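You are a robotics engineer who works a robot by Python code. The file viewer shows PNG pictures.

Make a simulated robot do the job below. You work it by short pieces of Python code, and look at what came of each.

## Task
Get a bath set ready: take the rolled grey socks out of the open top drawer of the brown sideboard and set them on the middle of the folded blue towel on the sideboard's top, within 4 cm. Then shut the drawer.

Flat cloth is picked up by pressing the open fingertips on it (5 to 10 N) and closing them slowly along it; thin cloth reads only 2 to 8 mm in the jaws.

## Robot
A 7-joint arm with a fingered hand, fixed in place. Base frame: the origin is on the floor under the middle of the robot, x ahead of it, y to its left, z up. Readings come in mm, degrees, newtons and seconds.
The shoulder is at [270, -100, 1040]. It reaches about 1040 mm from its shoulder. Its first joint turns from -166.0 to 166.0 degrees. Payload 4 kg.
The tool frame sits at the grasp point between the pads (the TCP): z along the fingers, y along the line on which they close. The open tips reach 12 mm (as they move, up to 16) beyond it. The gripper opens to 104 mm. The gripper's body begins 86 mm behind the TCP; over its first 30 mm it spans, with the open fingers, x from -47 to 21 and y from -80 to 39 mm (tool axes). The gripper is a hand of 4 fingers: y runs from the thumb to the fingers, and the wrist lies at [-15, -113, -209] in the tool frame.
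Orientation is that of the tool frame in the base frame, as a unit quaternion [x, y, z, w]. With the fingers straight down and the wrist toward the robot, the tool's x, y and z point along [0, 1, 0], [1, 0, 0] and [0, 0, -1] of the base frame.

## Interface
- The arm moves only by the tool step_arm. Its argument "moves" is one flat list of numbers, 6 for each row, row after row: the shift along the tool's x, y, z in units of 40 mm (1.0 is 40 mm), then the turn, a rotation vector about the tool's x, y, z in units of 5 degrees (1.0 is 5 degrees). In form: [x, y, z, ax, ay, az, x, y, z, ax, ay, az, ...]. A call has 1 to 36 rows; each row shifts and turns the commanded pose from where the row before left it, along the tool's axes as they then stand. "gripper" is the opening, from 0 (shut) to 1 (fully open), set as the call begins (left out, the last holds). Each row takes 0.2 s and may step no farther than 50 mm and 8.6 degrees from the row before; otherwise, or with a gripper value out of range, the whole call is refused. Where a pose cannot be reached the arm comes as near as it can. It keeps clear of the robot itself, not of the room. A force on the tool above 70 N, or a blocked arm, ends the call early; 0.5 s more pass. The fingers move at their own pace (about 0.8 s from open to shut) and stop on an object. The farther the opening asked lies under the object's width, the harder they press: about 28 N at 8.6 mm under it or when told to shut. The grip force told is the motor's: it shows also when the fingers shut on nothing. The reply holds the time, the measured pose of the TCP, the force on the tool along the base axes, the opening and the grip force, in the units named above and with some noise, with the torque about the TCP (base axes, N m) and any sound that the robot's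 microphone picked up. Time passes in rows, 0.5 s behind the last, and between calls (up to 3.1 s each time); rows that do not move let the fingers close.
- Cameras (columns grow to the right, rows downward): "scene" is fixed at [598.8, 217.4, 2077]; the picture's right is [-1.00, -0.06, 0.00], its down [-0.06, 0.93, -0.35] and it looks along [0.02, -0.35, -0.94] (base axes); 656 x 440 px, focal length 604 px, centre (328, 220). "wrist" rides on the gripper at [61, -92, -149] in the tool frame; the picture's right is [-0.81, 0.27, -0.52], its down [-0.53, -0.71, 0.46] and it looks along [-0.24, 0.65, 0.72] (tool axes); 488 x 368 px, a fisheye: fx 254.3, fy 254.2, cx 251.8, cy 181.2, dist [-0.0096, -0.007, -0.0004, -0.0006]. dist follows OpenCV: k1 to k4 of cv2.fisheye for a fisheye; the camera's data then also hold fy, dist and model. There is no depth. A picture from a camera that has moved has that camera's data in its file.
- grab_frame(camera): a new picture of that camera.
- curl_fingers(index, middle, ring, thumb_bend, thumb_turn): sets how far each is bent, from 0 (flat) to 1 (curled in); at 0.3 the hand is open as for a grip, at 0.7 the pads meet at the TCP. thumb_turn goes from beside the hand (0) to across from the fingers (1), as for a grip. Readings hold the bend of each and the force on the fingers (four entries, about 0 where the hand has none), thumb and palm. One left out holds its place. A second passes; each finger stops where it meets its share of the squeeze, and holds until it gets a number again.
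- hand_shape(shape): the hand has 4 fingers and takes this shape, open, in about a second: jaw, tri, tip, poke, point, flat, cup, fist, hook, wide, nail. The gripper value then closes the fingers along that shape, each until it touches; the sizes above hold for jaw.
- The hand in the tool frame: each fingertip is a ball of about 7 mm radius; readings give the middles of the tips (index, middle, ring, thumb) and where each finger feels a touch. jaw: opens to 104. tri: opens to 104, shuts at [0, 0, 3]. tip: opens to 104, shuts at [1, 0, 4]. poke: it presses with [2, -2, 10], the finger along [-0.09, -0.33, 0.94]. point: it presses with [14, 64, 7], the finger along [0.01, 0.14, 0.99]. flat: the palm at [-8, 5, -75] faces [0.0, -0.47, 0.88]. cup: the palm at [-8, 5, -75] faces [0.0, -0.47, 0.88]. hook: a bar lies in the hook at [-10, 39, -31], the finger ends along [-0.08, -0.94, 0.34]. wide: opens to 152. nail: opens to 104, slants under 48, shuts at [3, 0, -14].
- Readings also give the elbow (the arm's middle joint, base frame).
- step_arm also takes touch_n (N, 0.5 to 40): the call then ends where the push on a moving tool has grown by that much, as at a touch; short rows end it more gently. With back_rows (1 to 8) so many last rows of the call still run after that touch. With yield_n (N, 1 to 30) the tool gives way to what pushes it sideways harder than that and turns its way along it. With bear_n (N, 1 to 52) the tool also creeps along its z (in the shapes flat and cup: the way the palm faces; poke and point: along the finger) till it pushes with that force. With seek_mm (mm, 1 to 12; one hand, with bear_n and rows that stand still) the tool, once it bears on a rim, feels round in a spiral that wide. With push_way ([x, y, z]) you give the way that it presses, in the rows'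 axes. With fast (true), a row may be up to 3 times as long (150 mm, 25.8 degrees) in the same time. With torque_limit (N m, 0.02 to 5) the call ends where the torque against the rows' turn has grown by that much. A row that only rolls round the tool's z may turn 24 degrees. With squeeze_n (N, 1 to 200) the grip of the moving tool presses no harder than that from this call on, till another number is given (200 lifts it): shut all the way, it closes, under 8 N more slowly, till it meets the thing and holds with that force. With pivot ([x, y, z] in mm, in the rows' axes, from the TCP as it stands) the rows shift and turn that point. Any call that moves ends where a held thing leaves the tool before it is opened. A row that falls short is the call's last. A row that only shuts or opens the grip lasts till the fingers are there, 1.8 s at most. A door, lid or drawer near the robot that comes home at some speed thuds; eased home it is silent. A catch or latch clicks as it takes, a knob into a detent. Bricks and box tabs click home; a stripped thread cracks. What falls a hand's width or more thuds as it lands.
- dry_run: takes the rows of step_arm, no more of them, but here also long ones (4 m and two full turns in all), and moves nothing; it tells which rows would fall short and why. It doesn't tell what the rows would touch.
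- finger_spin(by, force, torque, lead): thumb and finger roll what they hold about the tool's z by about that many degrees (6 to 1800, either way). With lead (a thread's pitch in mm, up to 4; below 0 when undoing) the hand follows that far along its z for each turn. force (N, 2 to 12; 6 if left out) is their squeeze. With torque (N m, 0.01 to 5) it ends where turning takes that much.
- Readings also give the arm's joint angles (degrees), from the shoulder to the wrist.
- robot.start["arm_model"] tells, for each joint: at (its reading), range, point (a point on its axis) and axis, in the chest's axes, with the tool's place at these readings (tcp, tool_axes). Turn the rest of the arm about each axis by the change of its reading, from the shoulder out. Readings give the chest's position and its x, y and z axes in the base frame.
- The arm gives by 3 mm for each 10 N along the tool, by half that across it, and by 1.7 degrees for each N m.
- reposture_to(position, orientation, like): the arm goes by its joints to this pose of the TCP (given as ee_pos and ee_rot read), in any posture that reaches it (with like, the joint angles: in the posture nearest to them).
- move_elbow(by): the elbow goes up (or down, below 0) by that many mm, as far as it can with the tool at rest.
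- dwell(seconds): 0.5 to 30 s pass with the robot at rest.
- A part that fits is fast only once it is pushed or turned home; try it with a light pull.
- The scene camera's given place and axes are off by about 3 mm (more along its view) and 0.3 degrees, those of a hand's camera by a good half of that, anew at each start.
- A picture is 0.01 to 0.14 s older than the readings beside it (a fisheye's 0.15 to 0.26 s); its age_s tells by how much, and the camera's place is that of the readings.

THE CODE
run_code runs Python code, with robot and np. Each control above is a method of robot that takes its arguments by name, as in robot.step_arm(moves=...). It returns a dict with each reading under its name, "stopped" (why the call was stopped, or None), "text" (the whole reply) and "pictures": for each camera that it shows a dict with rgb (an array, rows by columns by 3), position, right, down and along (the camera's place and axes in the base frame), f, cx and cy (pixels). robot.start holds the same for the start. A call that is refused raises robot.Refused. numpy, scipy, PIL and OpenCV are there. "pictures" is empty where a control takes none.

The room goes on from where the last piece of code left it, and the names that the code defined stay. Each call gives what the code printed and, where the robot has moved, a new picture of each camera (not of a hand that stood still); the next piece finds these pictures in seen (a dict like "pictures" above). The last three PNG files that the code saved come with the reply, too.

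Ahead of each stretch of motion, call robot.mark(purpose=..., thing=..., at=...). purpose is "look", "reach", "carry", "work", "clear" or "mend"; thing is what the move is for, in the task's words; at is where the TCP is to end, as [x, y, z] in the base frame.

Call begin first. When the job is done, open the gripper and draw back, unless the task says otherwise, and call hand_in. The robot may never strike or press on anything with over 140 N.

Request:
begin()

```text
The code runs in /workdir/runs/start0.
clock: 0.0
ee_pos: [285.1, -474.6, 1048.2]
ee_rot: [0.708, 0.707, 0.0, -0.001]
wrist_force: [0.0, 0.8, -0.5]
ft_torque: [0.02, -0.04, 0.01]
gripper_width: 103.8
finger_force: 0.0
shape: jaw
bend: [0.3, 0.3, 0.3, 0.3, 0.97]
finger forces: [0.0, 0.0, 0.1, 0.0, 0.0, 0.0]
fingertips: [[6.4, 58.6, 2.8], [-11.2, 59.3, 4.0], [-27.5, 59.0, -0.2], [-0.1, -58.9, 1.8]]
joint angles: [103.2, 5.3, -1.4, 122.6, 39.0, 68.2, -124.8]
elbow: [249.7, -180.2, 1459.7]
chest position: [270.0, -0.9, 1039.0]
chest axes: [[1.0, 0.0, -0.0012], [0.0, 1.0, 0.0015], [0.0012, -0.0015, 1.0]]
at 0 s; pictures: scene, wrist
```

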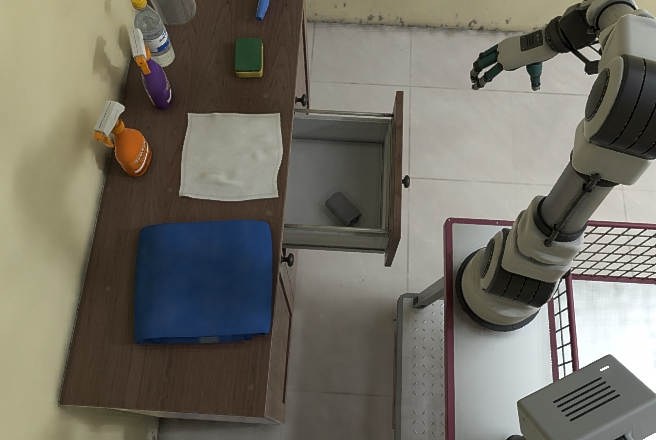

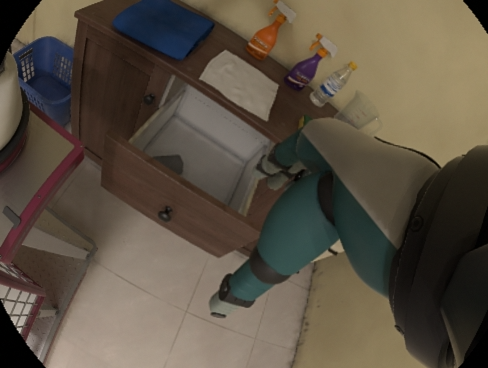

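```python
import numpy as np, cv2
from PIL import Image
s=robot.start
print(s.keys())
for k,v in s.items():
    if k not in('pictures','text'): print(k,v)
for c,p in s['pictures'].items():
    print(c,{k:(v if k!='rgb' else v.shape) for k,v in p.items()})
sc=s['pictures']['scene']; wr=s['pictures']['wrist']
Image.fromarray(sc['rgb']).resize((1968,1320),Image.BICUBIC).save('sc.png')
Image.fromarray(wr['rgb']).resize((1464,1104),Image.BICUBIC).save('wr.png')
Image.fromarray(sc['rgb'][70:290,260:440]).resize((1080,1320),Image.BICUBIC).save('dr.png')
```

```text
dict_keys(['stopped', 'text', 'clock', 'ee_pos', 'ee_rot', 'wrist_force', 'ft_torque', 'gripper_width', 'finger_force', 'shape', 'bend', 'finger forces', 'fingertips', 'joint angles', 'elbow', 'chest position', 'chest axes', 'pictures', 'arm_model'])
stopped None
clock 0.0
ee_pos [285.1, -474.6, 1048.2]
ee_rot [0.708, 0.707, 0.0, -0.001]
wrist_force [0.0, 0.8, -0.5]
ft_torque [0.02, -0.04, 0.01]
gripper_width 103.8
finger_force 0.0
shape jaw
bend [0.3, 0.3, 0.3, 0.3, 0.97]
finger forces [0.0, 0.0, 0.1, 0.0, 0.0, 0.0]
fingertips [[6.4, 58.6, 2.8], [-11.2, 59.3, 4.0], [-27.5, 59.0, -0.2], [-0.1, -58.9, 1.8]]
joint angles [103.2, 5.3, -1.4, 122.6, 39.0, 68.2, -124.8]
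elbow [249.7, -180.2, 1459.7]
chest position [270.0, -0.9, 1039.0]
chest axes [[1.0, 0.0, -0.0012], [0.0, 1.0, 0.0015], [0.0012, -0.0015, 1.0]]
arm_model {'at': [103.23, 5.33, -1.36, 122.61, 39.0, 68.22, -124.8], 'range': [[-164.0, 164.0], [-84.0, 118.0], [-147.0, 147.0], [2.0, 147.0], [-164.0, 164.0], [-115.0, 115.0], [-172.0, 172.0]], 'point': [[-1.1, -98.6, -142.8], [-1.2, -98.4, 1.2], [-4.1, -109.7, 127.8], [-20.8, -174.7, 419.7], [-50.9, -290.4, 377.5], [-101.9, -485.7, 220.5], [-59.7, -485.8, 164.7]], 'axis': [[0.0012, -0.0015, -1.0], [0.9734, -0.2289, 0.0015], [-0.0224, -0.0888, 0.9958], [0.9678, -0.2518, -0.0007], [-0.1992, -0.7639, -0.6138], [0.6551, -0.5696, 0.4963], [0.6029, -0.0018, -0.7978]], 'slides': [False, False, False, False, False, False, False], 'tcp': [11.9, -471.1, 11.4], 'tool_axes': [[0.0, 1.0, -0.0022], [1.0, 0.0, 0.0013], [0.0013, -0.0022, -1.0]]}
scene {'position': array([ 598.8,  217.4, 2077. ]), 'right': array([-0.9979, -0.064 ,  0.    ]), 'down': array([-0.0599,  0.9333, -0.354 ]), 'along': array([ 0.0227, -0.3533, -0.9352]), 'f': 604.4, 'cx': 328.0, 'cy': 220.0, 'age_s': 0.103, 'rgb': (440, 656, 3)}
wrist {'position': array([ 192.8, -412.1, 1196.6]), 'right': array([ 0.2755, -0.8108,  0.5166]), 'down': array([-0.7141, -0.5324, -0.4546]), 'along': array([ 0.6436, -0.2436, -0.7256]), 'f': 254.3, 'cx': 251.8, 'cy': 181.2, 'fy': 254.2, 'dist': array([-0.0096, -0.007 , -0.0004, -0.0006]), 'model': 'fisheye', 'age_s': 0.188, 'rgb': (368, 488, 3)}
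at 0 s; pictures: sc.png, wr.png, dr.png
```

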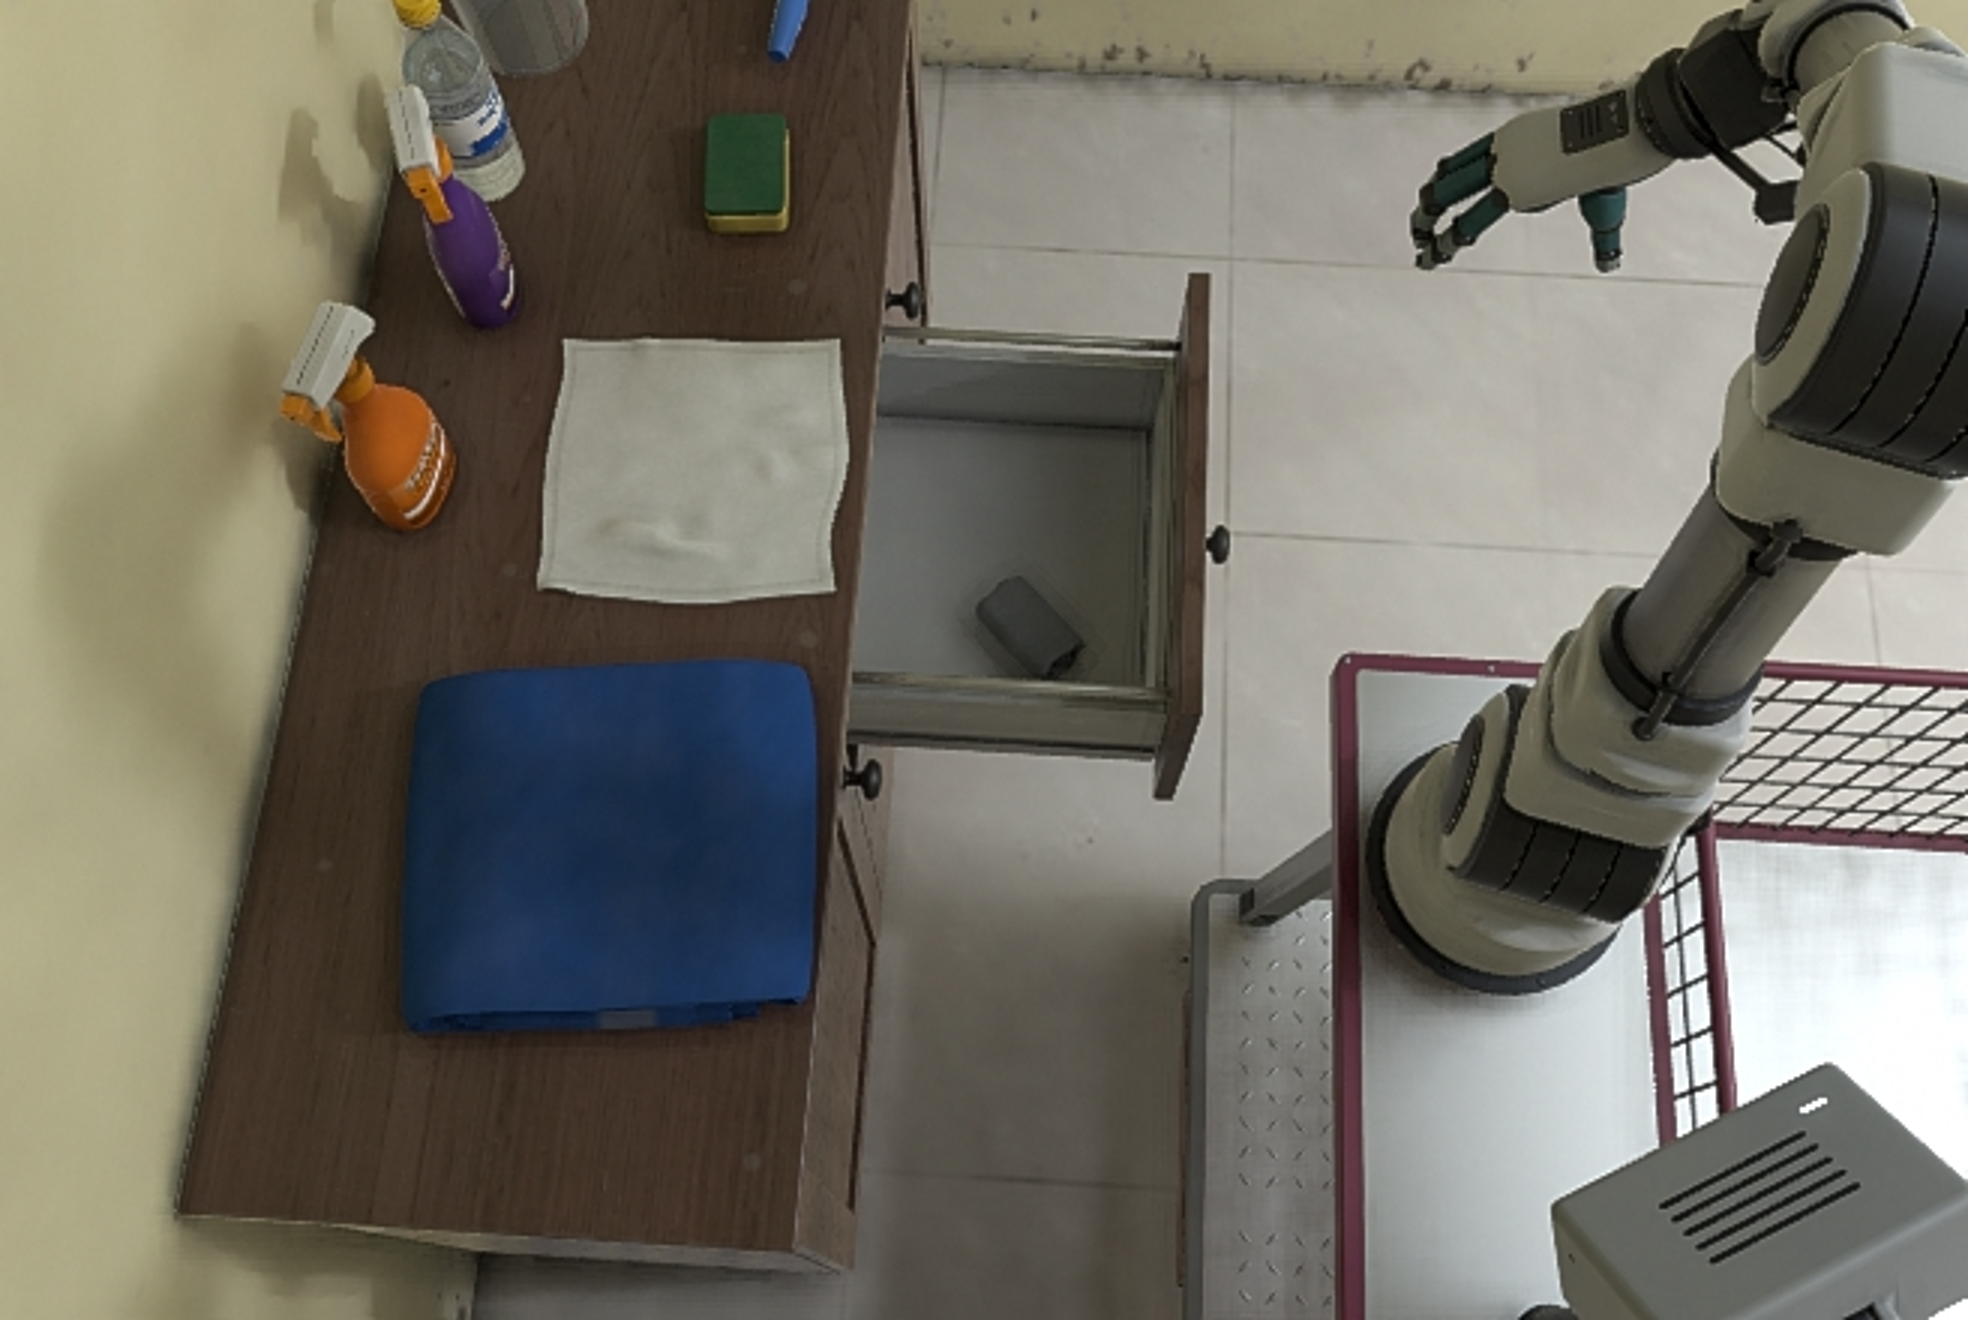

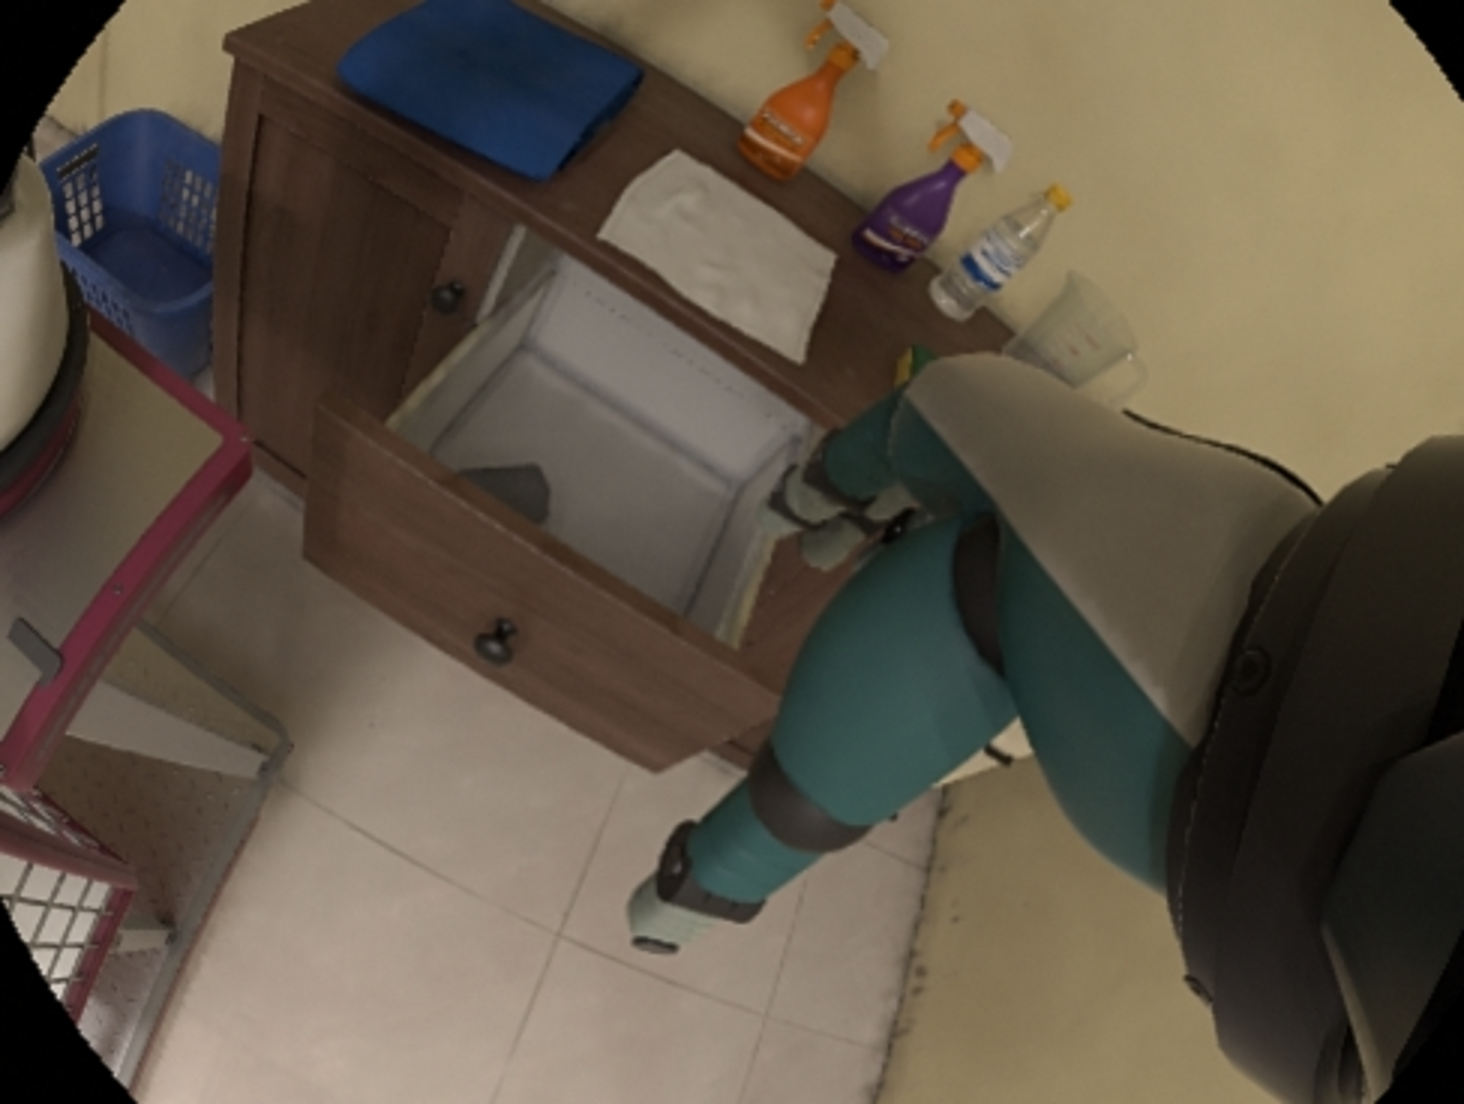

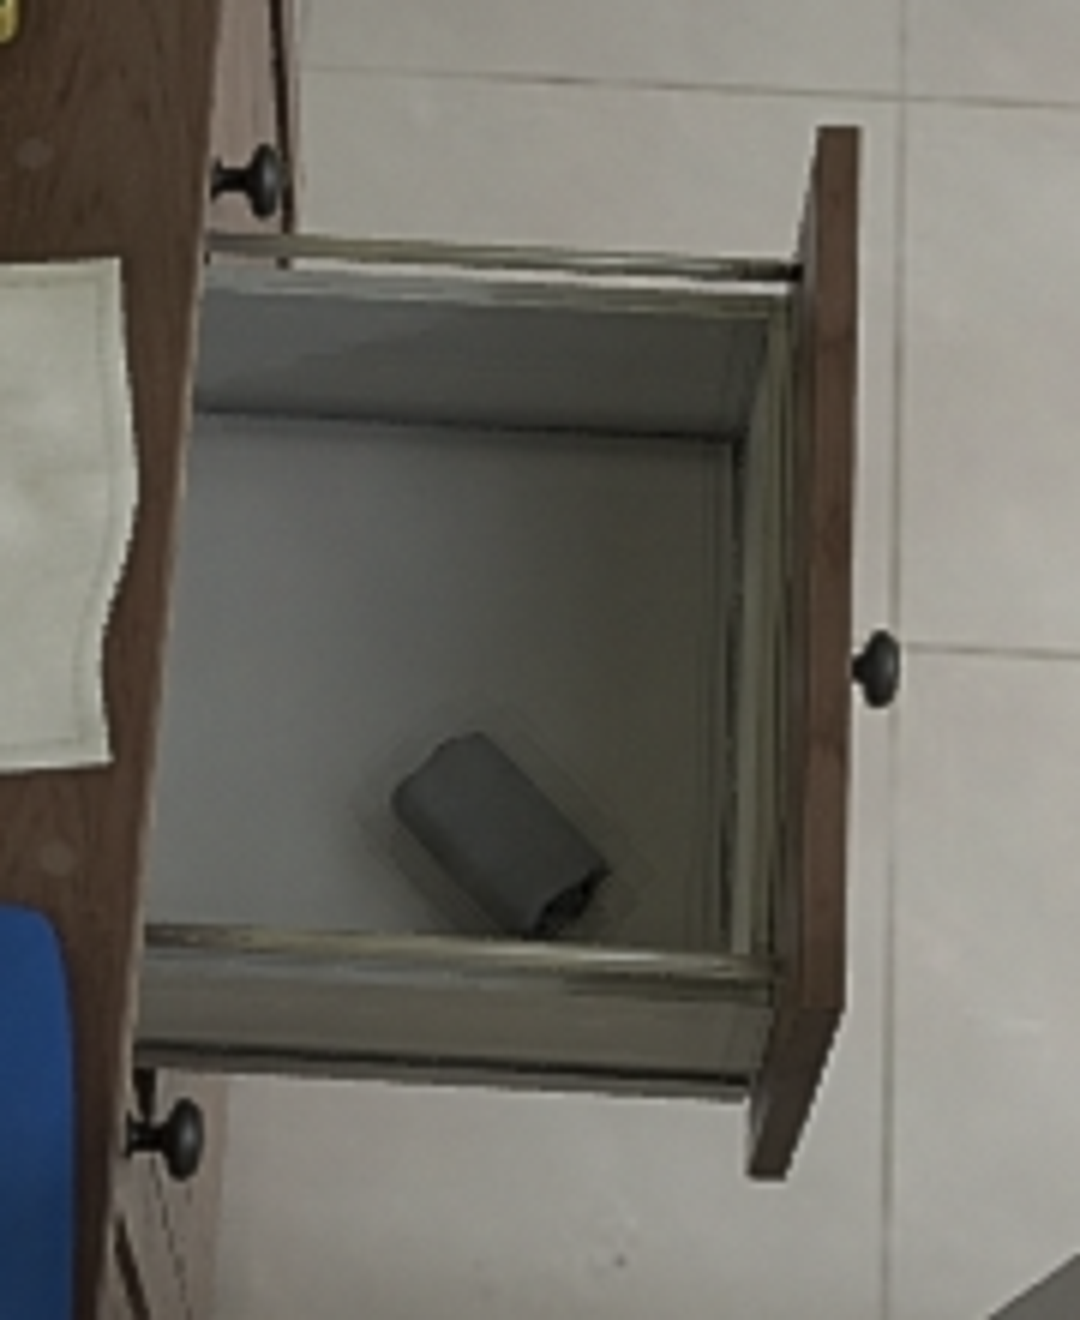

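```python
from scipy.spatial.transform import Rotation as Rot, Slerp
def ray(p,u,v):
    if p.get('model')=='fisheye':
        K=np.array([[p['f'],0,p['cx']],[0,p['fy'],p['cy']],[0,0,1.]])
        xd=(u-p['cx'])/p['f']; yd=(v-p['cy'])/p['fy']; td=np.hypot(xd,yd); k=p['dist']; t=td
        for _ in range(30):
            t=td/(1+k[0]*t**2+k[1]*t**4+k[2]*t**6+k[3]*t**8)
        d=np.array([np.sin(t)*xd/td,np.sin(t)*yd/td,np.cos(t)])
    else:
        d=np.array([(u-p['cx'])/p['f'],(v-p['cy'])/p['f'],1.])
    w=d[0]*np.array(p['right'])+d[1]*np.array(p['down'])+d[2]*np.array(p['along'])
    return np.array(p['position'],float),w/np.linalg.norm(w)
def proj(p,X):
    X=np.atleast_2d(X)-np.array(p['position']); c=np.stack([X@p['right'],X@p['down'],X@p['along']],1)
    if p.get('model')=='fisheye':
        r=np.hypot(c[:,0],c[:,1]); t=np.arctan2(r,c[:,2]); k=p['dist']
        td=t*(1+k[0]*t**2+k[1]*t**4+k[2]*t**6+k[3]*t**8)
        return np.stack([p['cx']+p['f']*td*c[:,0]/r,p['cy']+p['fy']*td*c[:,1]/r],1)
    return np.stack([p['cx']+p['f']*c[:,0]/c[:,2],p['cy']+p['f']*c[:,1]/c[:,2]],1)
def tri(*rays):
    A=np.zeros((3,3));b=np.zeros(3)
    for o,d in rays:
        M=np.eye(3)-np.outer(d,d);A+=M;b+=M@o
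    X=np.linalg.solve(A,b)
    return X.round(1),[round(float(np.linalg.norm(np.cross(X-o,d))),1) for o,d in rays]
def onz(r,z):
    o,d=r; return (o+d*(z-o[2])/d[2]).round(1)
def r3(p,U,V,k=3,ox=0,oy=0): return ray(p,(U+.5)/k-.5+ox,(V+.5)/k-.5+oy)
P={'knob':((1218,543),(494,648)),'front top +y':((1201,713),(320,403)),'front bot +y':((1172,798),(303,553)),
'cloth far+y':((538,586),(678,150)),'cloth near+y':((835,590),(598,236)),'cloth near-y':((840,340),(803,362)),'cloth far-y':((565,340),(836,255)),
'doorknob':((868,778),(447,297)),'top corner':((795,1250),(224,40)),'sock end':((1015,577),(545,478)),'sock end2':((978,605),(538,466)),
'towel near -y':((800,668),(545,175)),'towel far -y':((425,685),(641,70)),'towel near +y':((808,998),(338,70)),'cart corner':((1345,657),(248,440))}
for k,(a,b) in P.items(): print(k,tri(r3(sc,*a),r3(wr,*b)))
Image.fromarray(wr['rgb'][60:270,90:290]).resize((1200,1260),Image.BICUBIC).save('wr2.png')
```

```text
knob (array([ 438.1, -431.2,  664.5]), [6.0, 6.0])
front top +y (array([ 462. , -239.7,  777. ]), [3.2, 3.2])
front bot +y (array([ 461.3, -237. ,  555.9]), [4.7, 4.7])
cloth far+y (array([ 972.4, -299. ,  800.3]), [5.2, 5.2])
cloth near+y (array([ 745.7, -310.7,  801.8]), [4.3, 4.3])
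cloth near-y (array([ 762.9, -527.6,  802.3]), [4.5, 4.5])
cloth far-y (array([ 984.5, -514.5,  799.1]), [5.1, 5.1])
doorknob (array([ 719.1, -205.7,  662.1]), [4.3, 4.3])
top corner (array([728.1, 166.4, 792.1]), [3.4, 3.4])
sock end (array([ 609.6, -393.5,  651.7]), [6.2, 6.2])
sock end2 (array([ 640.7, -379.6,  619.6]), [5.5, 5.5])
towel near -y (array([ 762.6, -238.4,  816.6]), [6.5, 6.5])
towel far -y (array([1031.6, -201. ,  835.1]), [6.2, 6.2])
towel near +y (array([734.1,   1. , 819. ]), [2.3, 2.3])
cart corner (array([ 367.3, -259. ,  860.3]), [4.3, 4.3])
at 0 s; pictures: wr2.png
```

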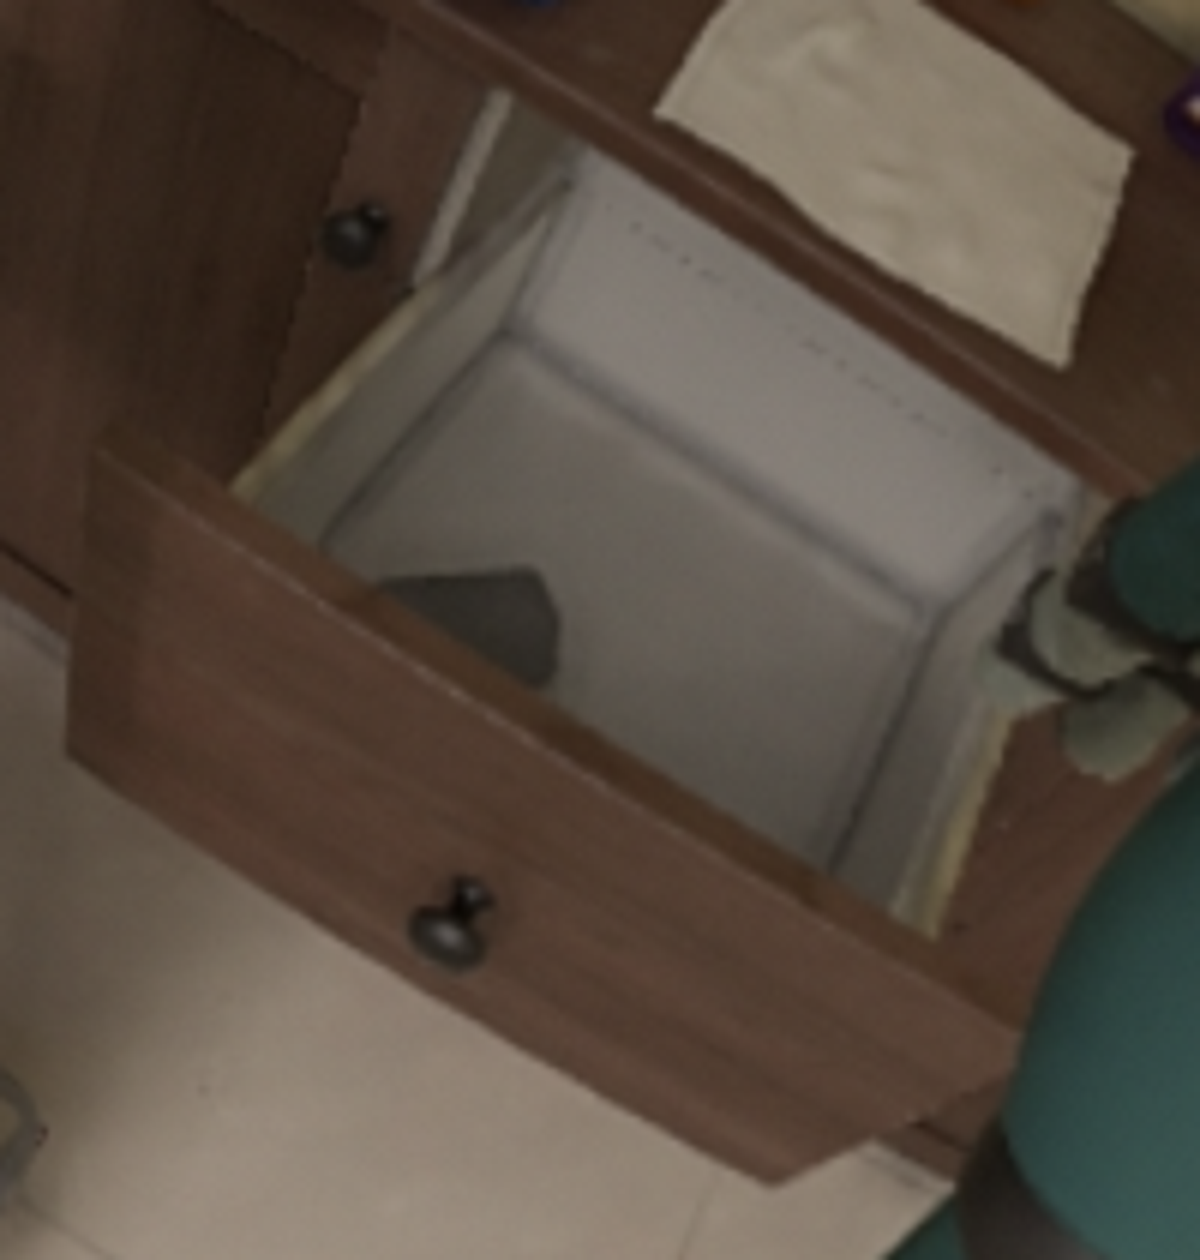

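```python
def rs(U,V): return r3(sc,U,V,6,260,70)
def rw(U,V): return r3(wr,U,V,6,90,60)
def plane(r1,r2):
    n=np.cross(r1[1],r2[1]); return r1[0],n/np.linalg.norm(n)
def hit(r,pl):
    o,d=r;p,n=pl; return (o+d*((p-o)@n)/(d@n)).round(1)
pl=plane(rs(195,410),rs(740,437))
print('floor/-y wall',hit(rw(930,610),pl),hit(rw(830,870),pl))
pl=plane(rs(210,243),rs(800,272))
print('rail -y',hit(rw(1005,725),pl),hit(rw(930,930),pl))
pl=plane(rs(150,935),rs(770,965))
print('rail +y',hit(rw(420,295),pl),hit(rw(240,485),pl))
for z in (575,590,605):
    print(z,'floor corners',onz(rw(508,335),z),onz(rw(930,610),z),onz(rw(325,545),z),onz(rs(740,437),z),onz(rs(195,410),z))
print('front top',[onz(rs(*q),777) for q in [(818,127),(860,127),(845,1005),(805,1005)]])
print('top edge',[onz(r3(sc,*q),800) for q in [(910,0),(880,340),(850,680),(795,1250),(178,1215),(390,160)]])
for z in (600,615,630):
    print('socks',z,[onz(rs(*q),z) for q in [(392,800),(480,732),(610,870),(535,935),(503,832)]])
print('towel',[onz(r3(sc,*q),825) for q in [(422,685),(808,665),(810,998),(405,1020)]])
def ortho(p,z,x0,x1,y0,y1,res=1.0):
    xs=np.arange(x1,x0,-res); ys=np.arange(y1,y0,-res)
    X,Y=np.meshgrid(xs,ys,indexing='ij'); pts=np.stack([X.ravel(),Y.ravel(),np.full(X.size,z)],1)
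    uv=proj(p,pts).astype(np.float32).reshape(X.shape+(2,))
    im=cv2.remap(p['rgb'],uv[...,0],uv[...,1],cv2.INTER_CUBIC)
    im=np.clip(255*(im/255.)**0.7,0,255).astype(np.uint8).copy()
    for x in range(int(np.ceil(x0/50)*50),int(x1),50):
        r=int((x1-x)/res); cv2.line(im,(0,r),(12,r),(255,255,0),1); cv2.putText(im,str(x),(14,r+4),0,.45,(255,255,0),1)
        for y in range(int(np.ceil(y0/50)*50),int(y1),50): cv2.drawMarker(im,(int((y1-y)/res),r),(255,0,0),0,5)
    for y in range(int(np.ceil(y0/50)*50),int(y1),50):
        c=int((y1-y)/res); cv2.line(im,(c,0),(c,12),(255,255,0),1); cv2.putText(im,str(y),(c-18,26),0,.45,(255,255,0),1)
    return im
Image.fromarray(ortho(sc,615,400,850,-650,-200,.5)).save('o1.png')
Image.fromarray(ortho(sc,825,680,1100,-300,100,.5)).save('o2.png')
```

```text
floor/-y wall [ 736.4 -552.5  643.1] [ 578.9 -563.5  625. ]
rail -y [ 596.  -572.3  755.1] [ 489.8 -571.6  757.5]
rail +y [ 638.5 -271.7  731.8] [ 506.3 -272.1  735.2]
575 floor corners [ 800.2 -279.2  575. ] [ 803.3 -569.7  575. ] [ 613.7 -277.5  575. ] [ 497.  -591.1  575. ] [ 751.4 -588.9  575. ]
590 floor corners [ 785.6 -282.4  590. ] [ 788.6 -565.9  590. ] [ 603.5 -280.8  590. ] [ 498.1 -583.   590. ] [ 749.9 -580.9  590. ]
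605 floor corners [ 770.9 -285.6  605. ] [ 773.8 -562.1  605. ] [ 593.4 -284.   605. ] [ 499.1 -574.9  605. ] [ 748.4 -572.8  605. ]
front top [array([ 482.9, -629.7,  777. ]), array([ 465.4, -630.8,  777. ]), array([ 463.2, -242.8,  777. ]), array([ 478.4, -241.8,  777. ])]
top edge [array([ 734.7, -877. ,  800. ]), array([ 732.1, -536.1,  800. ]), array([ 729.9, -243.3,  800. ]), array([729.9, 164.6, 800. ]), array([1147.8,  168.9,  800. ]), array([1158. , -682.6,  800. ])]
socks 600 [array([ 645.9, -388.2,  600. ]), array([ 609.1, -423.2,  600. ]), array([ 548.6, -361.3,  600. ]), array([ 579.8, -329. ,  600. ]), array([ 596.3, -376.2,  600. ])]
socks 615 [array([ 645.4, -382.1,  615. ]), array([ 609. , -416.7,  615. ]), array([ 549.1, -355.4,  615. ]), array([ 580. , -323.4,  615. ]), array([ 596.3, -370.2,  615. ])]
socks 630 [array([ 644.9, -375.9,  630. ]), array([ 608.9, -410.2,  630. ]), array([ 549.6, -349.6,  630. ]), array([ 580.1, -317.9,  630. ]), array([ 596.3, -364.1,  630. ])]
towel [array([1040.7, -210.3,  825. ]), array([ 759.3, -244.1,  825. ]), array([7.337e+02, 2.000e-01, 8.250e+02]), array([1009.8,   33. ,  825. ])]
at 0 s; pictures: o1.png, o2.png
```

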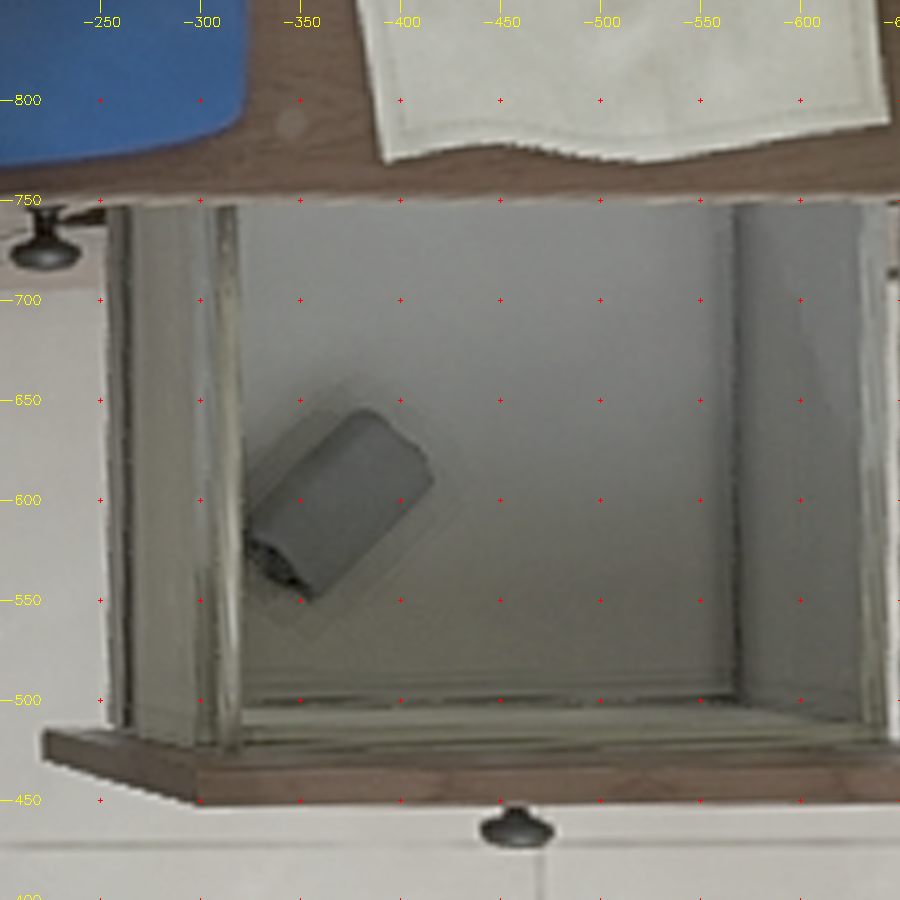

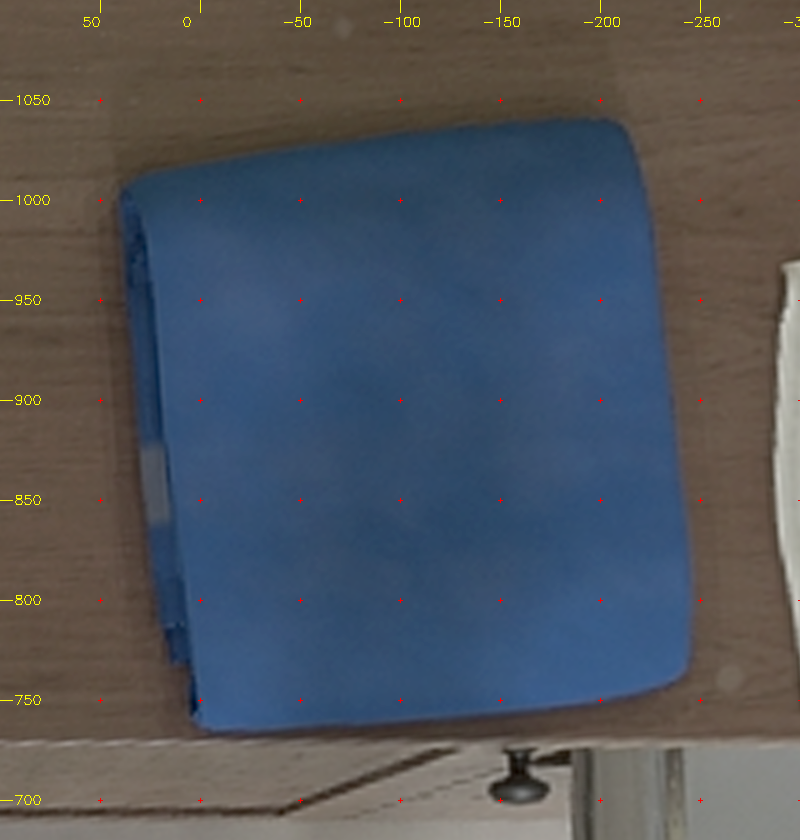

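```python
am=s['arm_model']; CH=np.array(s['chest position']); CA=np.array(s['chest axes'])
def fk(q):
    R=np.eye(3); t=np.zeros(3); pts=[]
    for i in range(7):
        a=np.array(am['axis'][i]); a=a/np.linalg.norm(a); p=np.array(am['point'][i])
        pts.append(CH+CA.T@(R@p+t))
        Ri=Rot.from_rotvec(a*np.radians(q[i]-am['at'][i])).as_matrix()
        t=R@(p-Ri@p)+t; R=R@Ri
    return CH+CA.T@(R@np.array(am['tcp'])+t), Rot.from_matrix(CA.T@R@np.array(am['tool_axes']).T), np.array(pts)
def ik(p,R,q):
    q=np.array(q,float)
    def err(q):
        a,b,_=fk(q); return np.r_[p-a,300*(R*b.inv()).as_rotvec()]
    for _ in range(30):
        e=err(q)
        if np.linalg.norm(e)<.05: break
        J=np.stack([(e-err(q+np.eye(7)[i]*.01))/.01 for i in range(7)],1)
        q=q+J.T@np.linalg.solve(J@J.T+1e-2*np.eye(6),e)
    return q
R0=Rot.from_matrix(np.array([[0,1,0],[1,0,0],[0,0,-1.]]).T)
def ori(yaw,tx=0,ty=0): return Rot.from_euler('z',yaw,degrees=True)*R0*Rot.from_euler('Y',ty,degrees=True)*Rot.from_euler('X',tx,degrees=True)
boxes={'front':([463,-631,556],[482,-241,777]),'innerfront':([482,-585,580],[499,-270,740]),'side+':([482,-287,580],[800,-268,750]),'side-':([482,-590,580],[800,-565,755]),'top':([730,-1000,775],[1150,168,800]),'cart':([-400,-259,800],[372,300,865])}
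def bd(P,b):
    lo,hi=np.array(b[0]),np.array(b[1]); d=np.maximum(np.maximum(lo-P,P-hi),0); return np.linalg.norm(d,axis=-1)
def grid(lo,hi): return np.array([[x,y,z] for x in np.linspace(lo[0],hi[0],4) for y in np.linspace(lo[1],hi[1],5) for z in np.linspace(lo[2],hi[2],5)])
parts={'fingers':(grid([-40,-60,-86],[22,68,8]),0),'body':(grid([-47,-80,-116],[21,39,-86]),0),'wrist':(np.linspace([-15,-50,-125],[-15,-113,-209],6),50),'cam':(np.array([[61,-92,-149],[65,-102,-160]]),25)}
def clear(p,R,bx=None):
    bx=bx or boxes; out={}
    for k,(Q,r) in parts.items():
        W=p+R.apply(Q); d={n:bd(W,b).min()-r for n,b in bx.items()}; n=min(d,key=d.get); out[k]=(n,round(d[n]))
    return out
g=np.array([597,-372,615.])
for yaw,tx,ty in [(47,0,0),(47,0,-15),(47,0,15),(47,-8,15),(47,8,15),(47,-8,-15),(47,8,-15),(52,-8,12),(52,-8,-12)]:
    R=ori(yaw,tx,ty); print(yaw,tx,ty,'wrist',(g+R.apply([-15,-113,-209])).round(),'cam',(g+R.apply([61,-92,-149])).round(),clear(g,R))
```

```text
47 0 0 wrist [ 531. -465.  824.] cam [ 490. -398.  764.] {'fingers': ('side+', 20), 'body': ('innerfront', 28), 'wrist': ('front', 15), 'cam': ('front', -25)}
47 0 -15 wrist [ 491. -428.  821.] cam [ 463. -373.  743.] {'fingers': ('side+', 6), 'body': ('innerfront', 7), 'wrist': ('front', -16), 'cam': ('front', -25)}
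47 0 15 wrist [ 570. -501.  813.] cam [ 519. -425.  775.] {'fingers': ('side+', 19), 'body': ('innerfront', 45), 'wrist': ('side-', 36), 'cam': ('front', 6)}
47 -8 15 wrist [ 548. -519.  796.] cam [ 503. -437.  761.] {'fingers': ('side+', 21), 'body': ('innerfront', 35), 'wrist': ('side-', 12), 'cam': ('front', -13)}
47 8 15 wrist [ 593. -482.  826.] cam [ 536. -412.  786.] {'fingers': ('side+', 19), 'body': ('side+', 48), 'wrist': ('side-', 58), 'cam': ('front', 28)}
47 -8 -15 wrist [ 475. -451.  804.] cam [ 452. -390.  729.] {'fingers': ('side+', 13), 'body': ('innerfront', 0), 'wrist': ('front', -36), 'cam': ('front', -14)}
47 8 -15 wrist [ 509. -403.  834.] cam [ 476. -355.  754.] {'fingers': ('side+', 0), 'body': ('side+', 12), 'wrist': ('front', 2), 'cam': ('front', -25)}
52 -8 12 wrist [ 553. -517.  799.] cam [ 503. -441.  759.] {'fingers': ('side+', 18), 'body': ('innerfront', 38), 'wrist': ('side-', 15), 'cam': ('front', -12)}
52 -8 -12 wrist [ 490. -468.  805.] cam [ 459. -406.  734.] {'fingers': ('side+', 16), 'body': ('innerfront', 6), 'wrist': ('front', -26), 'cam': ('front', -21)}
at 0 s; pictures: none, as the robot has not moved
```

```python
def pose(r): return np.array(r['ee_pos'],float),Rot.from_quat(r['ee_rot'])
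def rows_from(p0,R0_,poses):
    out=[];p,R=p0,R0_
    for pn,Rn in poses:
        out+=list(R.inv().apply(pn-p)/40)+list(np.degrees((R.inv()*Rn).as_rotvec())/5); p,R=pn,Rn
    return [round(float(x),4) for x in out]
def ease(n,a=.25,b=.25):
    t=(np.arange(n)+.5)/n; v=np.ones(n)
    if a>0: v=np.minimum(v,t/a)
    if b>0: v=np.minimum(v,(1-t)/b)
    v=np.sin(v*np.pi/2); return np.cumsum(v)/v.sum()
def bez(ctrl,m=400):
    from math import comb
    C=np.array(ctrl,float);k=len(C)-1;t=np.linspace(0,1,m)[:,None]
    return sum(comb(k,i)*t**i*(1-t)**(k-i)*C[i] for i in range(k+1))
def path(curve,Ra,Rb,n,rs_=(0,1),a=.25,b=.25):
    L=np.r_[0,np.cumsum(np.linalg.norm(np.diff(curve,axis=0),axis=1))];L/=L[-1]
    sl=Slerp([0,1],Rot.concatenate([Ra,Rb])); out=[]
    for u in ease(n,a,b):
        p=np.array([np.interp(u,L,curve[:,i]) for i in range(3)])
        out.append((p,sl(float(np.clip((u-rs_[0])/(rs_[1]-rs_[0]),0,1)))))
    return out
def check(p0,R0_,poses,q,bx=None,show=True):
    m=np.array(rows_from(p0,R0_,poses)).reshape(-1,6)
    print('rows',len(m),'max mm',np.linalg.norm(m[:,:3],axis=1).max()*40,'max deg',np.linalg.norm(m[:,3:],axis=1).max()*5)
    worst={}
    for p,R in poses:
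        q=ik(p,R,q)
        for k,v in clear(p,R,bx).items():
            if k not in worst or v[1]<worst[k][1]: worst[k]=v
    print('q end',q.round(),'elbow',fk(q)[2][3].round(),'worst',worst); return q
def rep(r):
    for k in ('stopped','clock','ee_pos','ee_rot','wrist_force','ft_torque','gripper_width','finger_force','finger forces','fingertips','joint angles','elbow'): print(k,r.get(k))
Rg=ori(49,10,16)
print(clear(g,Rg)); print([Rg.apply(t).round() for t in [[6,47,3],[-11,47,4],[-28,47,0],[0,-47,2]]])
p0,Rs=pose(s)
hov=np.array([597,-385,810.])
P1=path(bez([p0,[480,-430,1030],[597,-388,960],hov]),Rs,Rg,15,(0,.9))
q1=check(p0,Rs,P1,s['joint angles'])
P2=path(bez([hov,g]),Rg,Rg,8); q2=check(hov,Rg,P2,q1)
tw=np.array([888,-108,860.])
P3=path(bez([g,g+[0,0,330],[620,-350,980],[888,-108,1000],tw]),Rg,Rg,22); q3=check(g,Rg,P3,q2)
print(robot.dry_run(moves=rows_from(p0,Rs,P1+P2[1::2]+P3[1::2]))['text'])
```

```text
{'fingers': ('side+', 18), 'body': ('side+', 46), 'wrist': ('side-', 61), 'cam': ('front', 37)}
[array([23., 40., -9.]), array([ 35.,  30., -15.]), array([ 49.,  19., -16.]), array([-29., -36.,   6.])]
rows 15 max mm 36.37051201179329 max deg 4.838573834302831
q end [  64.   42.   19.  112.   17.   48. -107.] elbow [ 418. -374. 1329.] worst {'fingers': ('top', 56), 'body': ('top', 86), 'wrist': ('top', 124), 'cam': ('front', 190)}
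rows 8 max mm 29.55364180604482 max deg 0.0
q end [  62.   66.   17.  105.   16.   31. -112.] elbow [ 468. -449. 1179.] worst {'fingers': ('side+', 18), 'body': ('top', 38), 'wrist': ('side-', 61), 'cam': ('front', 37)}
rows 22 max mm 38.374192577825006 max deg 0.0
q end [ 25.  49.  24.  86.  19.  47. -68.] elbow [ 587. -233. 1290.] worst {'fingers': ('side+', 15), 'body': ('top', 37), 'wrist': ('top', 63), 'cam': ('front', 39)}
every row is in reach
fingertips at the last pose, as now bent (base frame): [[916.0, -58.0, 850.0], [929.0, -67.0, 844.0], [942.0, -78.0, 844.0], [849.0, -152.0, 869.0]]
at 0 s; pictures: scene, wrist
```

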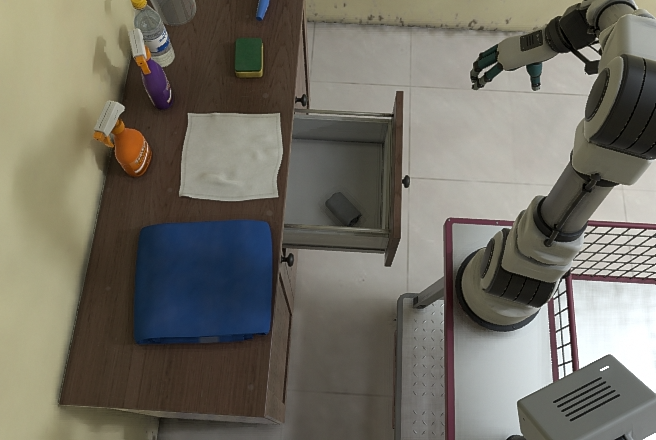

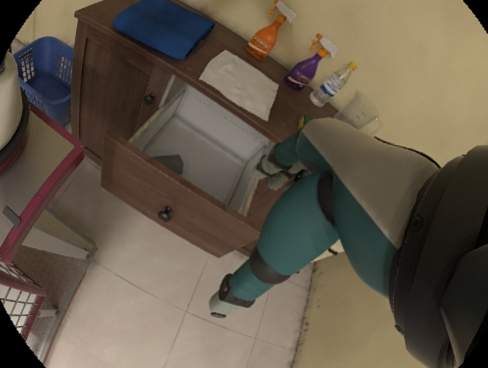

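```python
Rg=ori(49,8,15)
hov=np.array([597,-385,790.])
P1=path(bez([p0,[480,-430,1030],[597,-388,950],hov]),Rs,Rg,15,(0,.85))
check(p0,Rs,P1,s['joint angles'])
robot.mark(purpose='reach',thing='rolled grey socks',at=hov.tolist())
r=robot.step_arm(moves=rows_from(p0,Rs,P1),gripper=0.8); rep(r)
w1=robot.grab_frame(camera='wrist')['pictures']['wrist']
Image.fromarray(w1['rgb']).resize((1464,1104),Image.BICUBIC).save('w1.png')
```

```text
rows 15 max mm 37.52995646147222 max deg 5.036588577598929
q end [  65.   44.   19.  112.   19.   45. -110.] elbow [ 418. -387. 1316.] worst {'fingers': ('side+', 42), 'body': ('top', 74), 'wrist': ('top', 113), 'cam': ('front', 167)}
stopped None
clock 4.0
ee_pos [596.6, -384.3, 792.8]
ee_rot [0.339, 0.929, -0.018, -0.146]
wrist_force [0.8, -0.3, 0.2]
ft_torque [0.0, 0.0, -0.01]
gripper_width 84.2
finger_force 0.1
finger forces [0.1, 0.0, 0.0, 0.0, 0.1, 0.0]
fingertips [[5.8, 47.6, 4.0], [-10.4, 49.0, 3.7], [-27.0, 50.2, -0.3], [0.2, -49.0, 2.3]]
joint angles [64.9, 43.6, 18.4, 112.7, 20.0, 45.4, -111.0]
elbow [418.4, -384.0, 1320.7]
at 4 s; pictures: scene, wrist, w1.png
```

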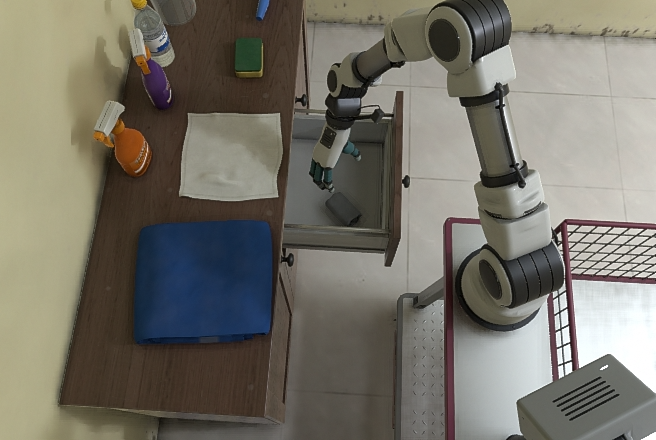

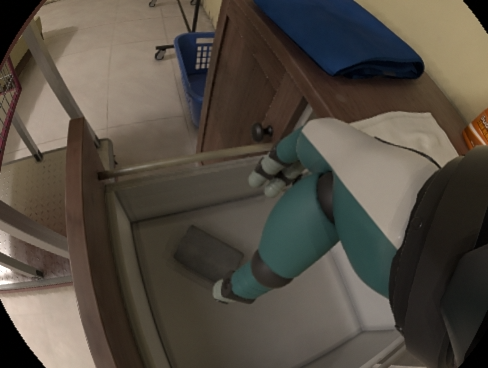

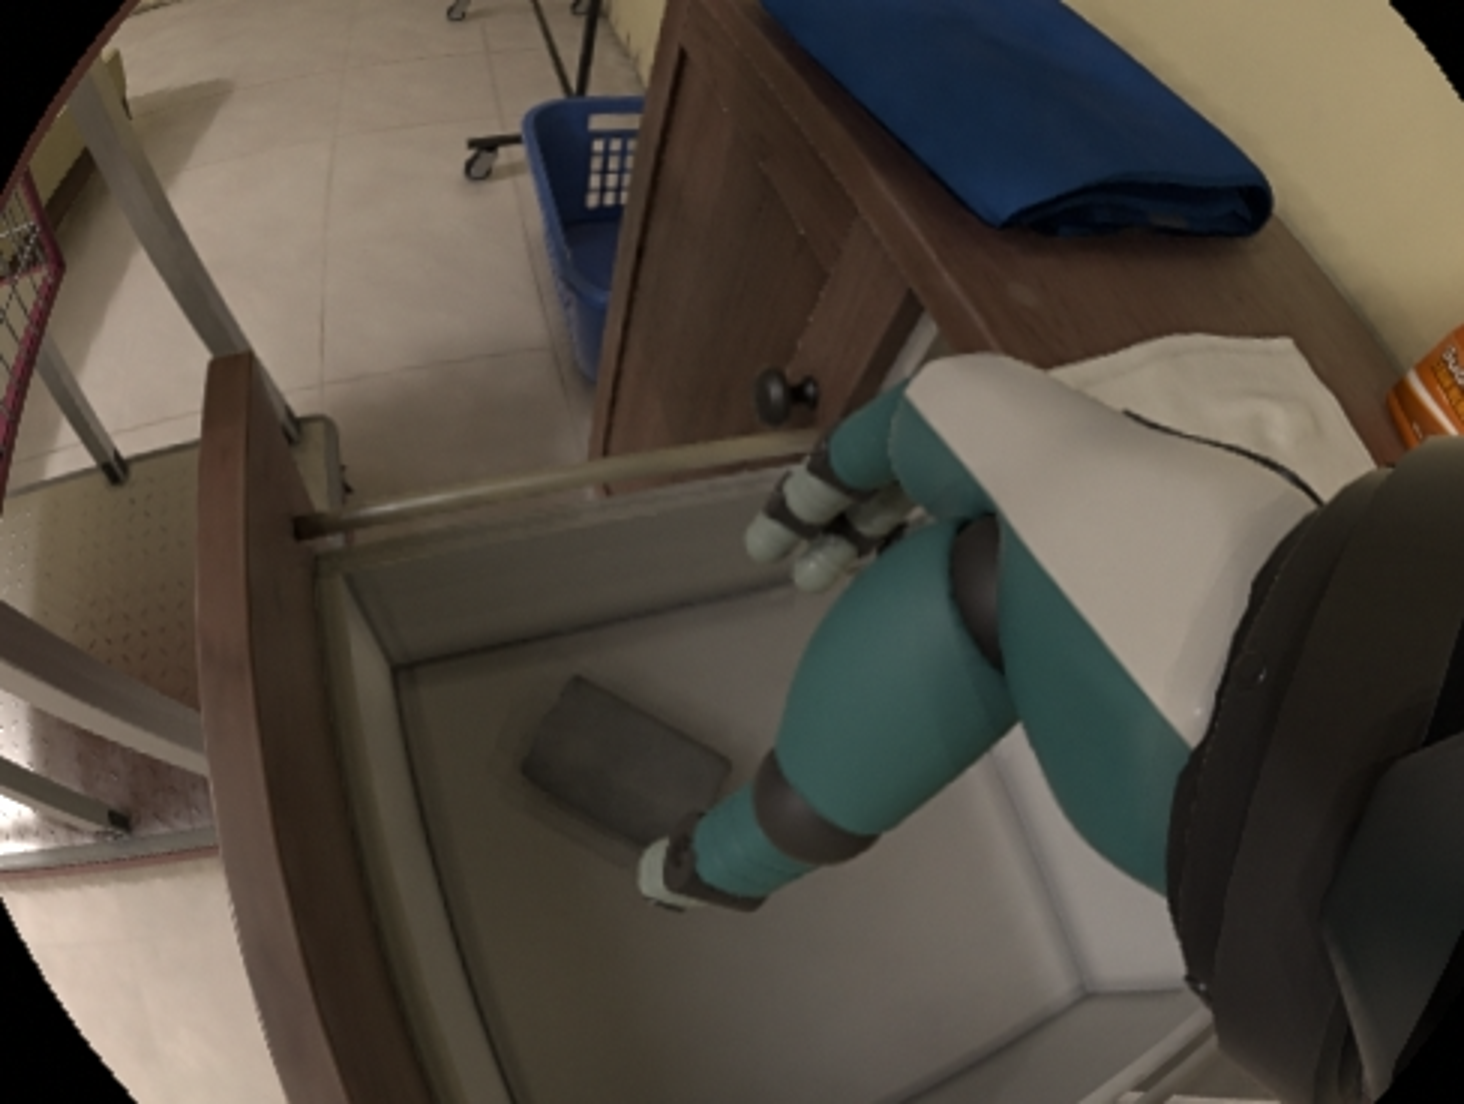

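```python
print(w1['position'])
print('rear -y floor corner',tri(r3(w1,1086,992),rw(930,610)))
print('door knob',tri(r3(w1,772,396),r3(wr,447,297)),tri(r3(w1,772,396),r3(sc,868,778)))
print('front top +y outer',tri(r3(w1,209,359),r3(wr,320,403)),tri(r3(w1,209,359),r3(sc,1201,713)))
print('cloth far +y',tri(r3(w1,1291,339),r3(wr,678,150)),tri(r3(w1,1291,339),r3(sc,538,586)))
pl=plane(rw(508,335),rw(325,545))
print('floor +y edge',hit(r3(w1,397,667),pl),hit(r3(w1,740,590),pl))
pl=plane(rs(195,410),rs(740,437)); print('floor -y edge',hit(r3(w1,1086,992),pl),hit(r3(w1,890,1100),pl))
for z in (600,615,630): print(z,'corner',onz(r3(w1,397,667),z),onz(r3(w1,1086,992),z),'socks',[onz(r3(w1,*q),z) for q in [(578,677),(522,765),(732,765),(635,845)]])
pl=plane(rs(150,935),rs(770,965)); print('rail',hit(r3(w1,300,527),pl),hit(r3(w1,800,441),pl))
print('towel',tri(r3(w1,1000,225),r3(wr,545,177)),tri(r3(w1,1270,200),r3(wr,641,72)))
Image.fromarray(np.hstack([ortho(w1,630,480,720,-480,-260,.4),ortho(sc,630,480,720,-480,-260,.4)])).save('o1.png')
im=w1['rgb'][200:310,155:265]; im=np.clip(255*(im/140.),0,255).astype(np.uint8)
Image.fromarray(im).resize((990,990),Image.BICUBIC).save('o2.png')
```

```text
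[ 538.2 -424.9  961.8]
rear -y floor corner (array([ 791. , -568.1,  589.6]), [2.3, 2.3])
door knob (array([ 708.5, -205.9,  668.2]), [0.8, 0.8]) (array([ 716. , -205.7,  664.6]), [6.1, 6.1])
front top +y outer (array([ 459.6, -236.8,  779. ]), [1.9, 1.9]) (array([ 463.6, -239.9,  784.4]), [1.4, 1.4])
cloth far +y (array([ 949.2, -297.7,  808.7]), [0.3, 0.3]) (array([ 970.4, -296.6,  804.3]), [6.2, 6.2])
floor +y edge [ 493.  -280.   591.1] [ 676.5 -285.4  608. ]
floor -y edge [ 742.6 -541.8  662.8] [ 629.1 -531.   684.6]
600 corner [ 494.1 -283.5  600. ] [ 785.6 -566.4  600. ] socks [array([ 582.5, -308.8,  600. ]), array([ 544.2, -345.5,  600. ]), array([ 643. , -372.1,  600. ]), array([ 584.9, -396.3,  600. ])]
615 corner [ 495.9 -289.3  615. ] [ 775.3 -560.5  615. ] socks [array([ 580.6, -313.6,  615. ]), array([ 544. , -348.8,  615. ]), array([ 638.6, -374.3,  615. ]), array([ 583. , -397.5,  615. ])]
630 corner [ 497.7 -295.2  630. ] [ 765.1 -554.6  630. ] socks [array([ 578.8, -318.4,  630. ]), array([ 543.7, -352. ,  630. ]), array([ 634.3, -376.5,  630. ]), array([ 581.1, -398.7,  630. ])]
rail [ 481.  -274.9  728.5] [ 678.3 -273.6  725.1]
towel (array([ 763.1, -232.8,  809.3]), [0.5, 0.5]) (array([1018.3, -200.5,  835.8]), [0.9, 0.9])
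at 4 s; pictures: o1.png, o2.png
```

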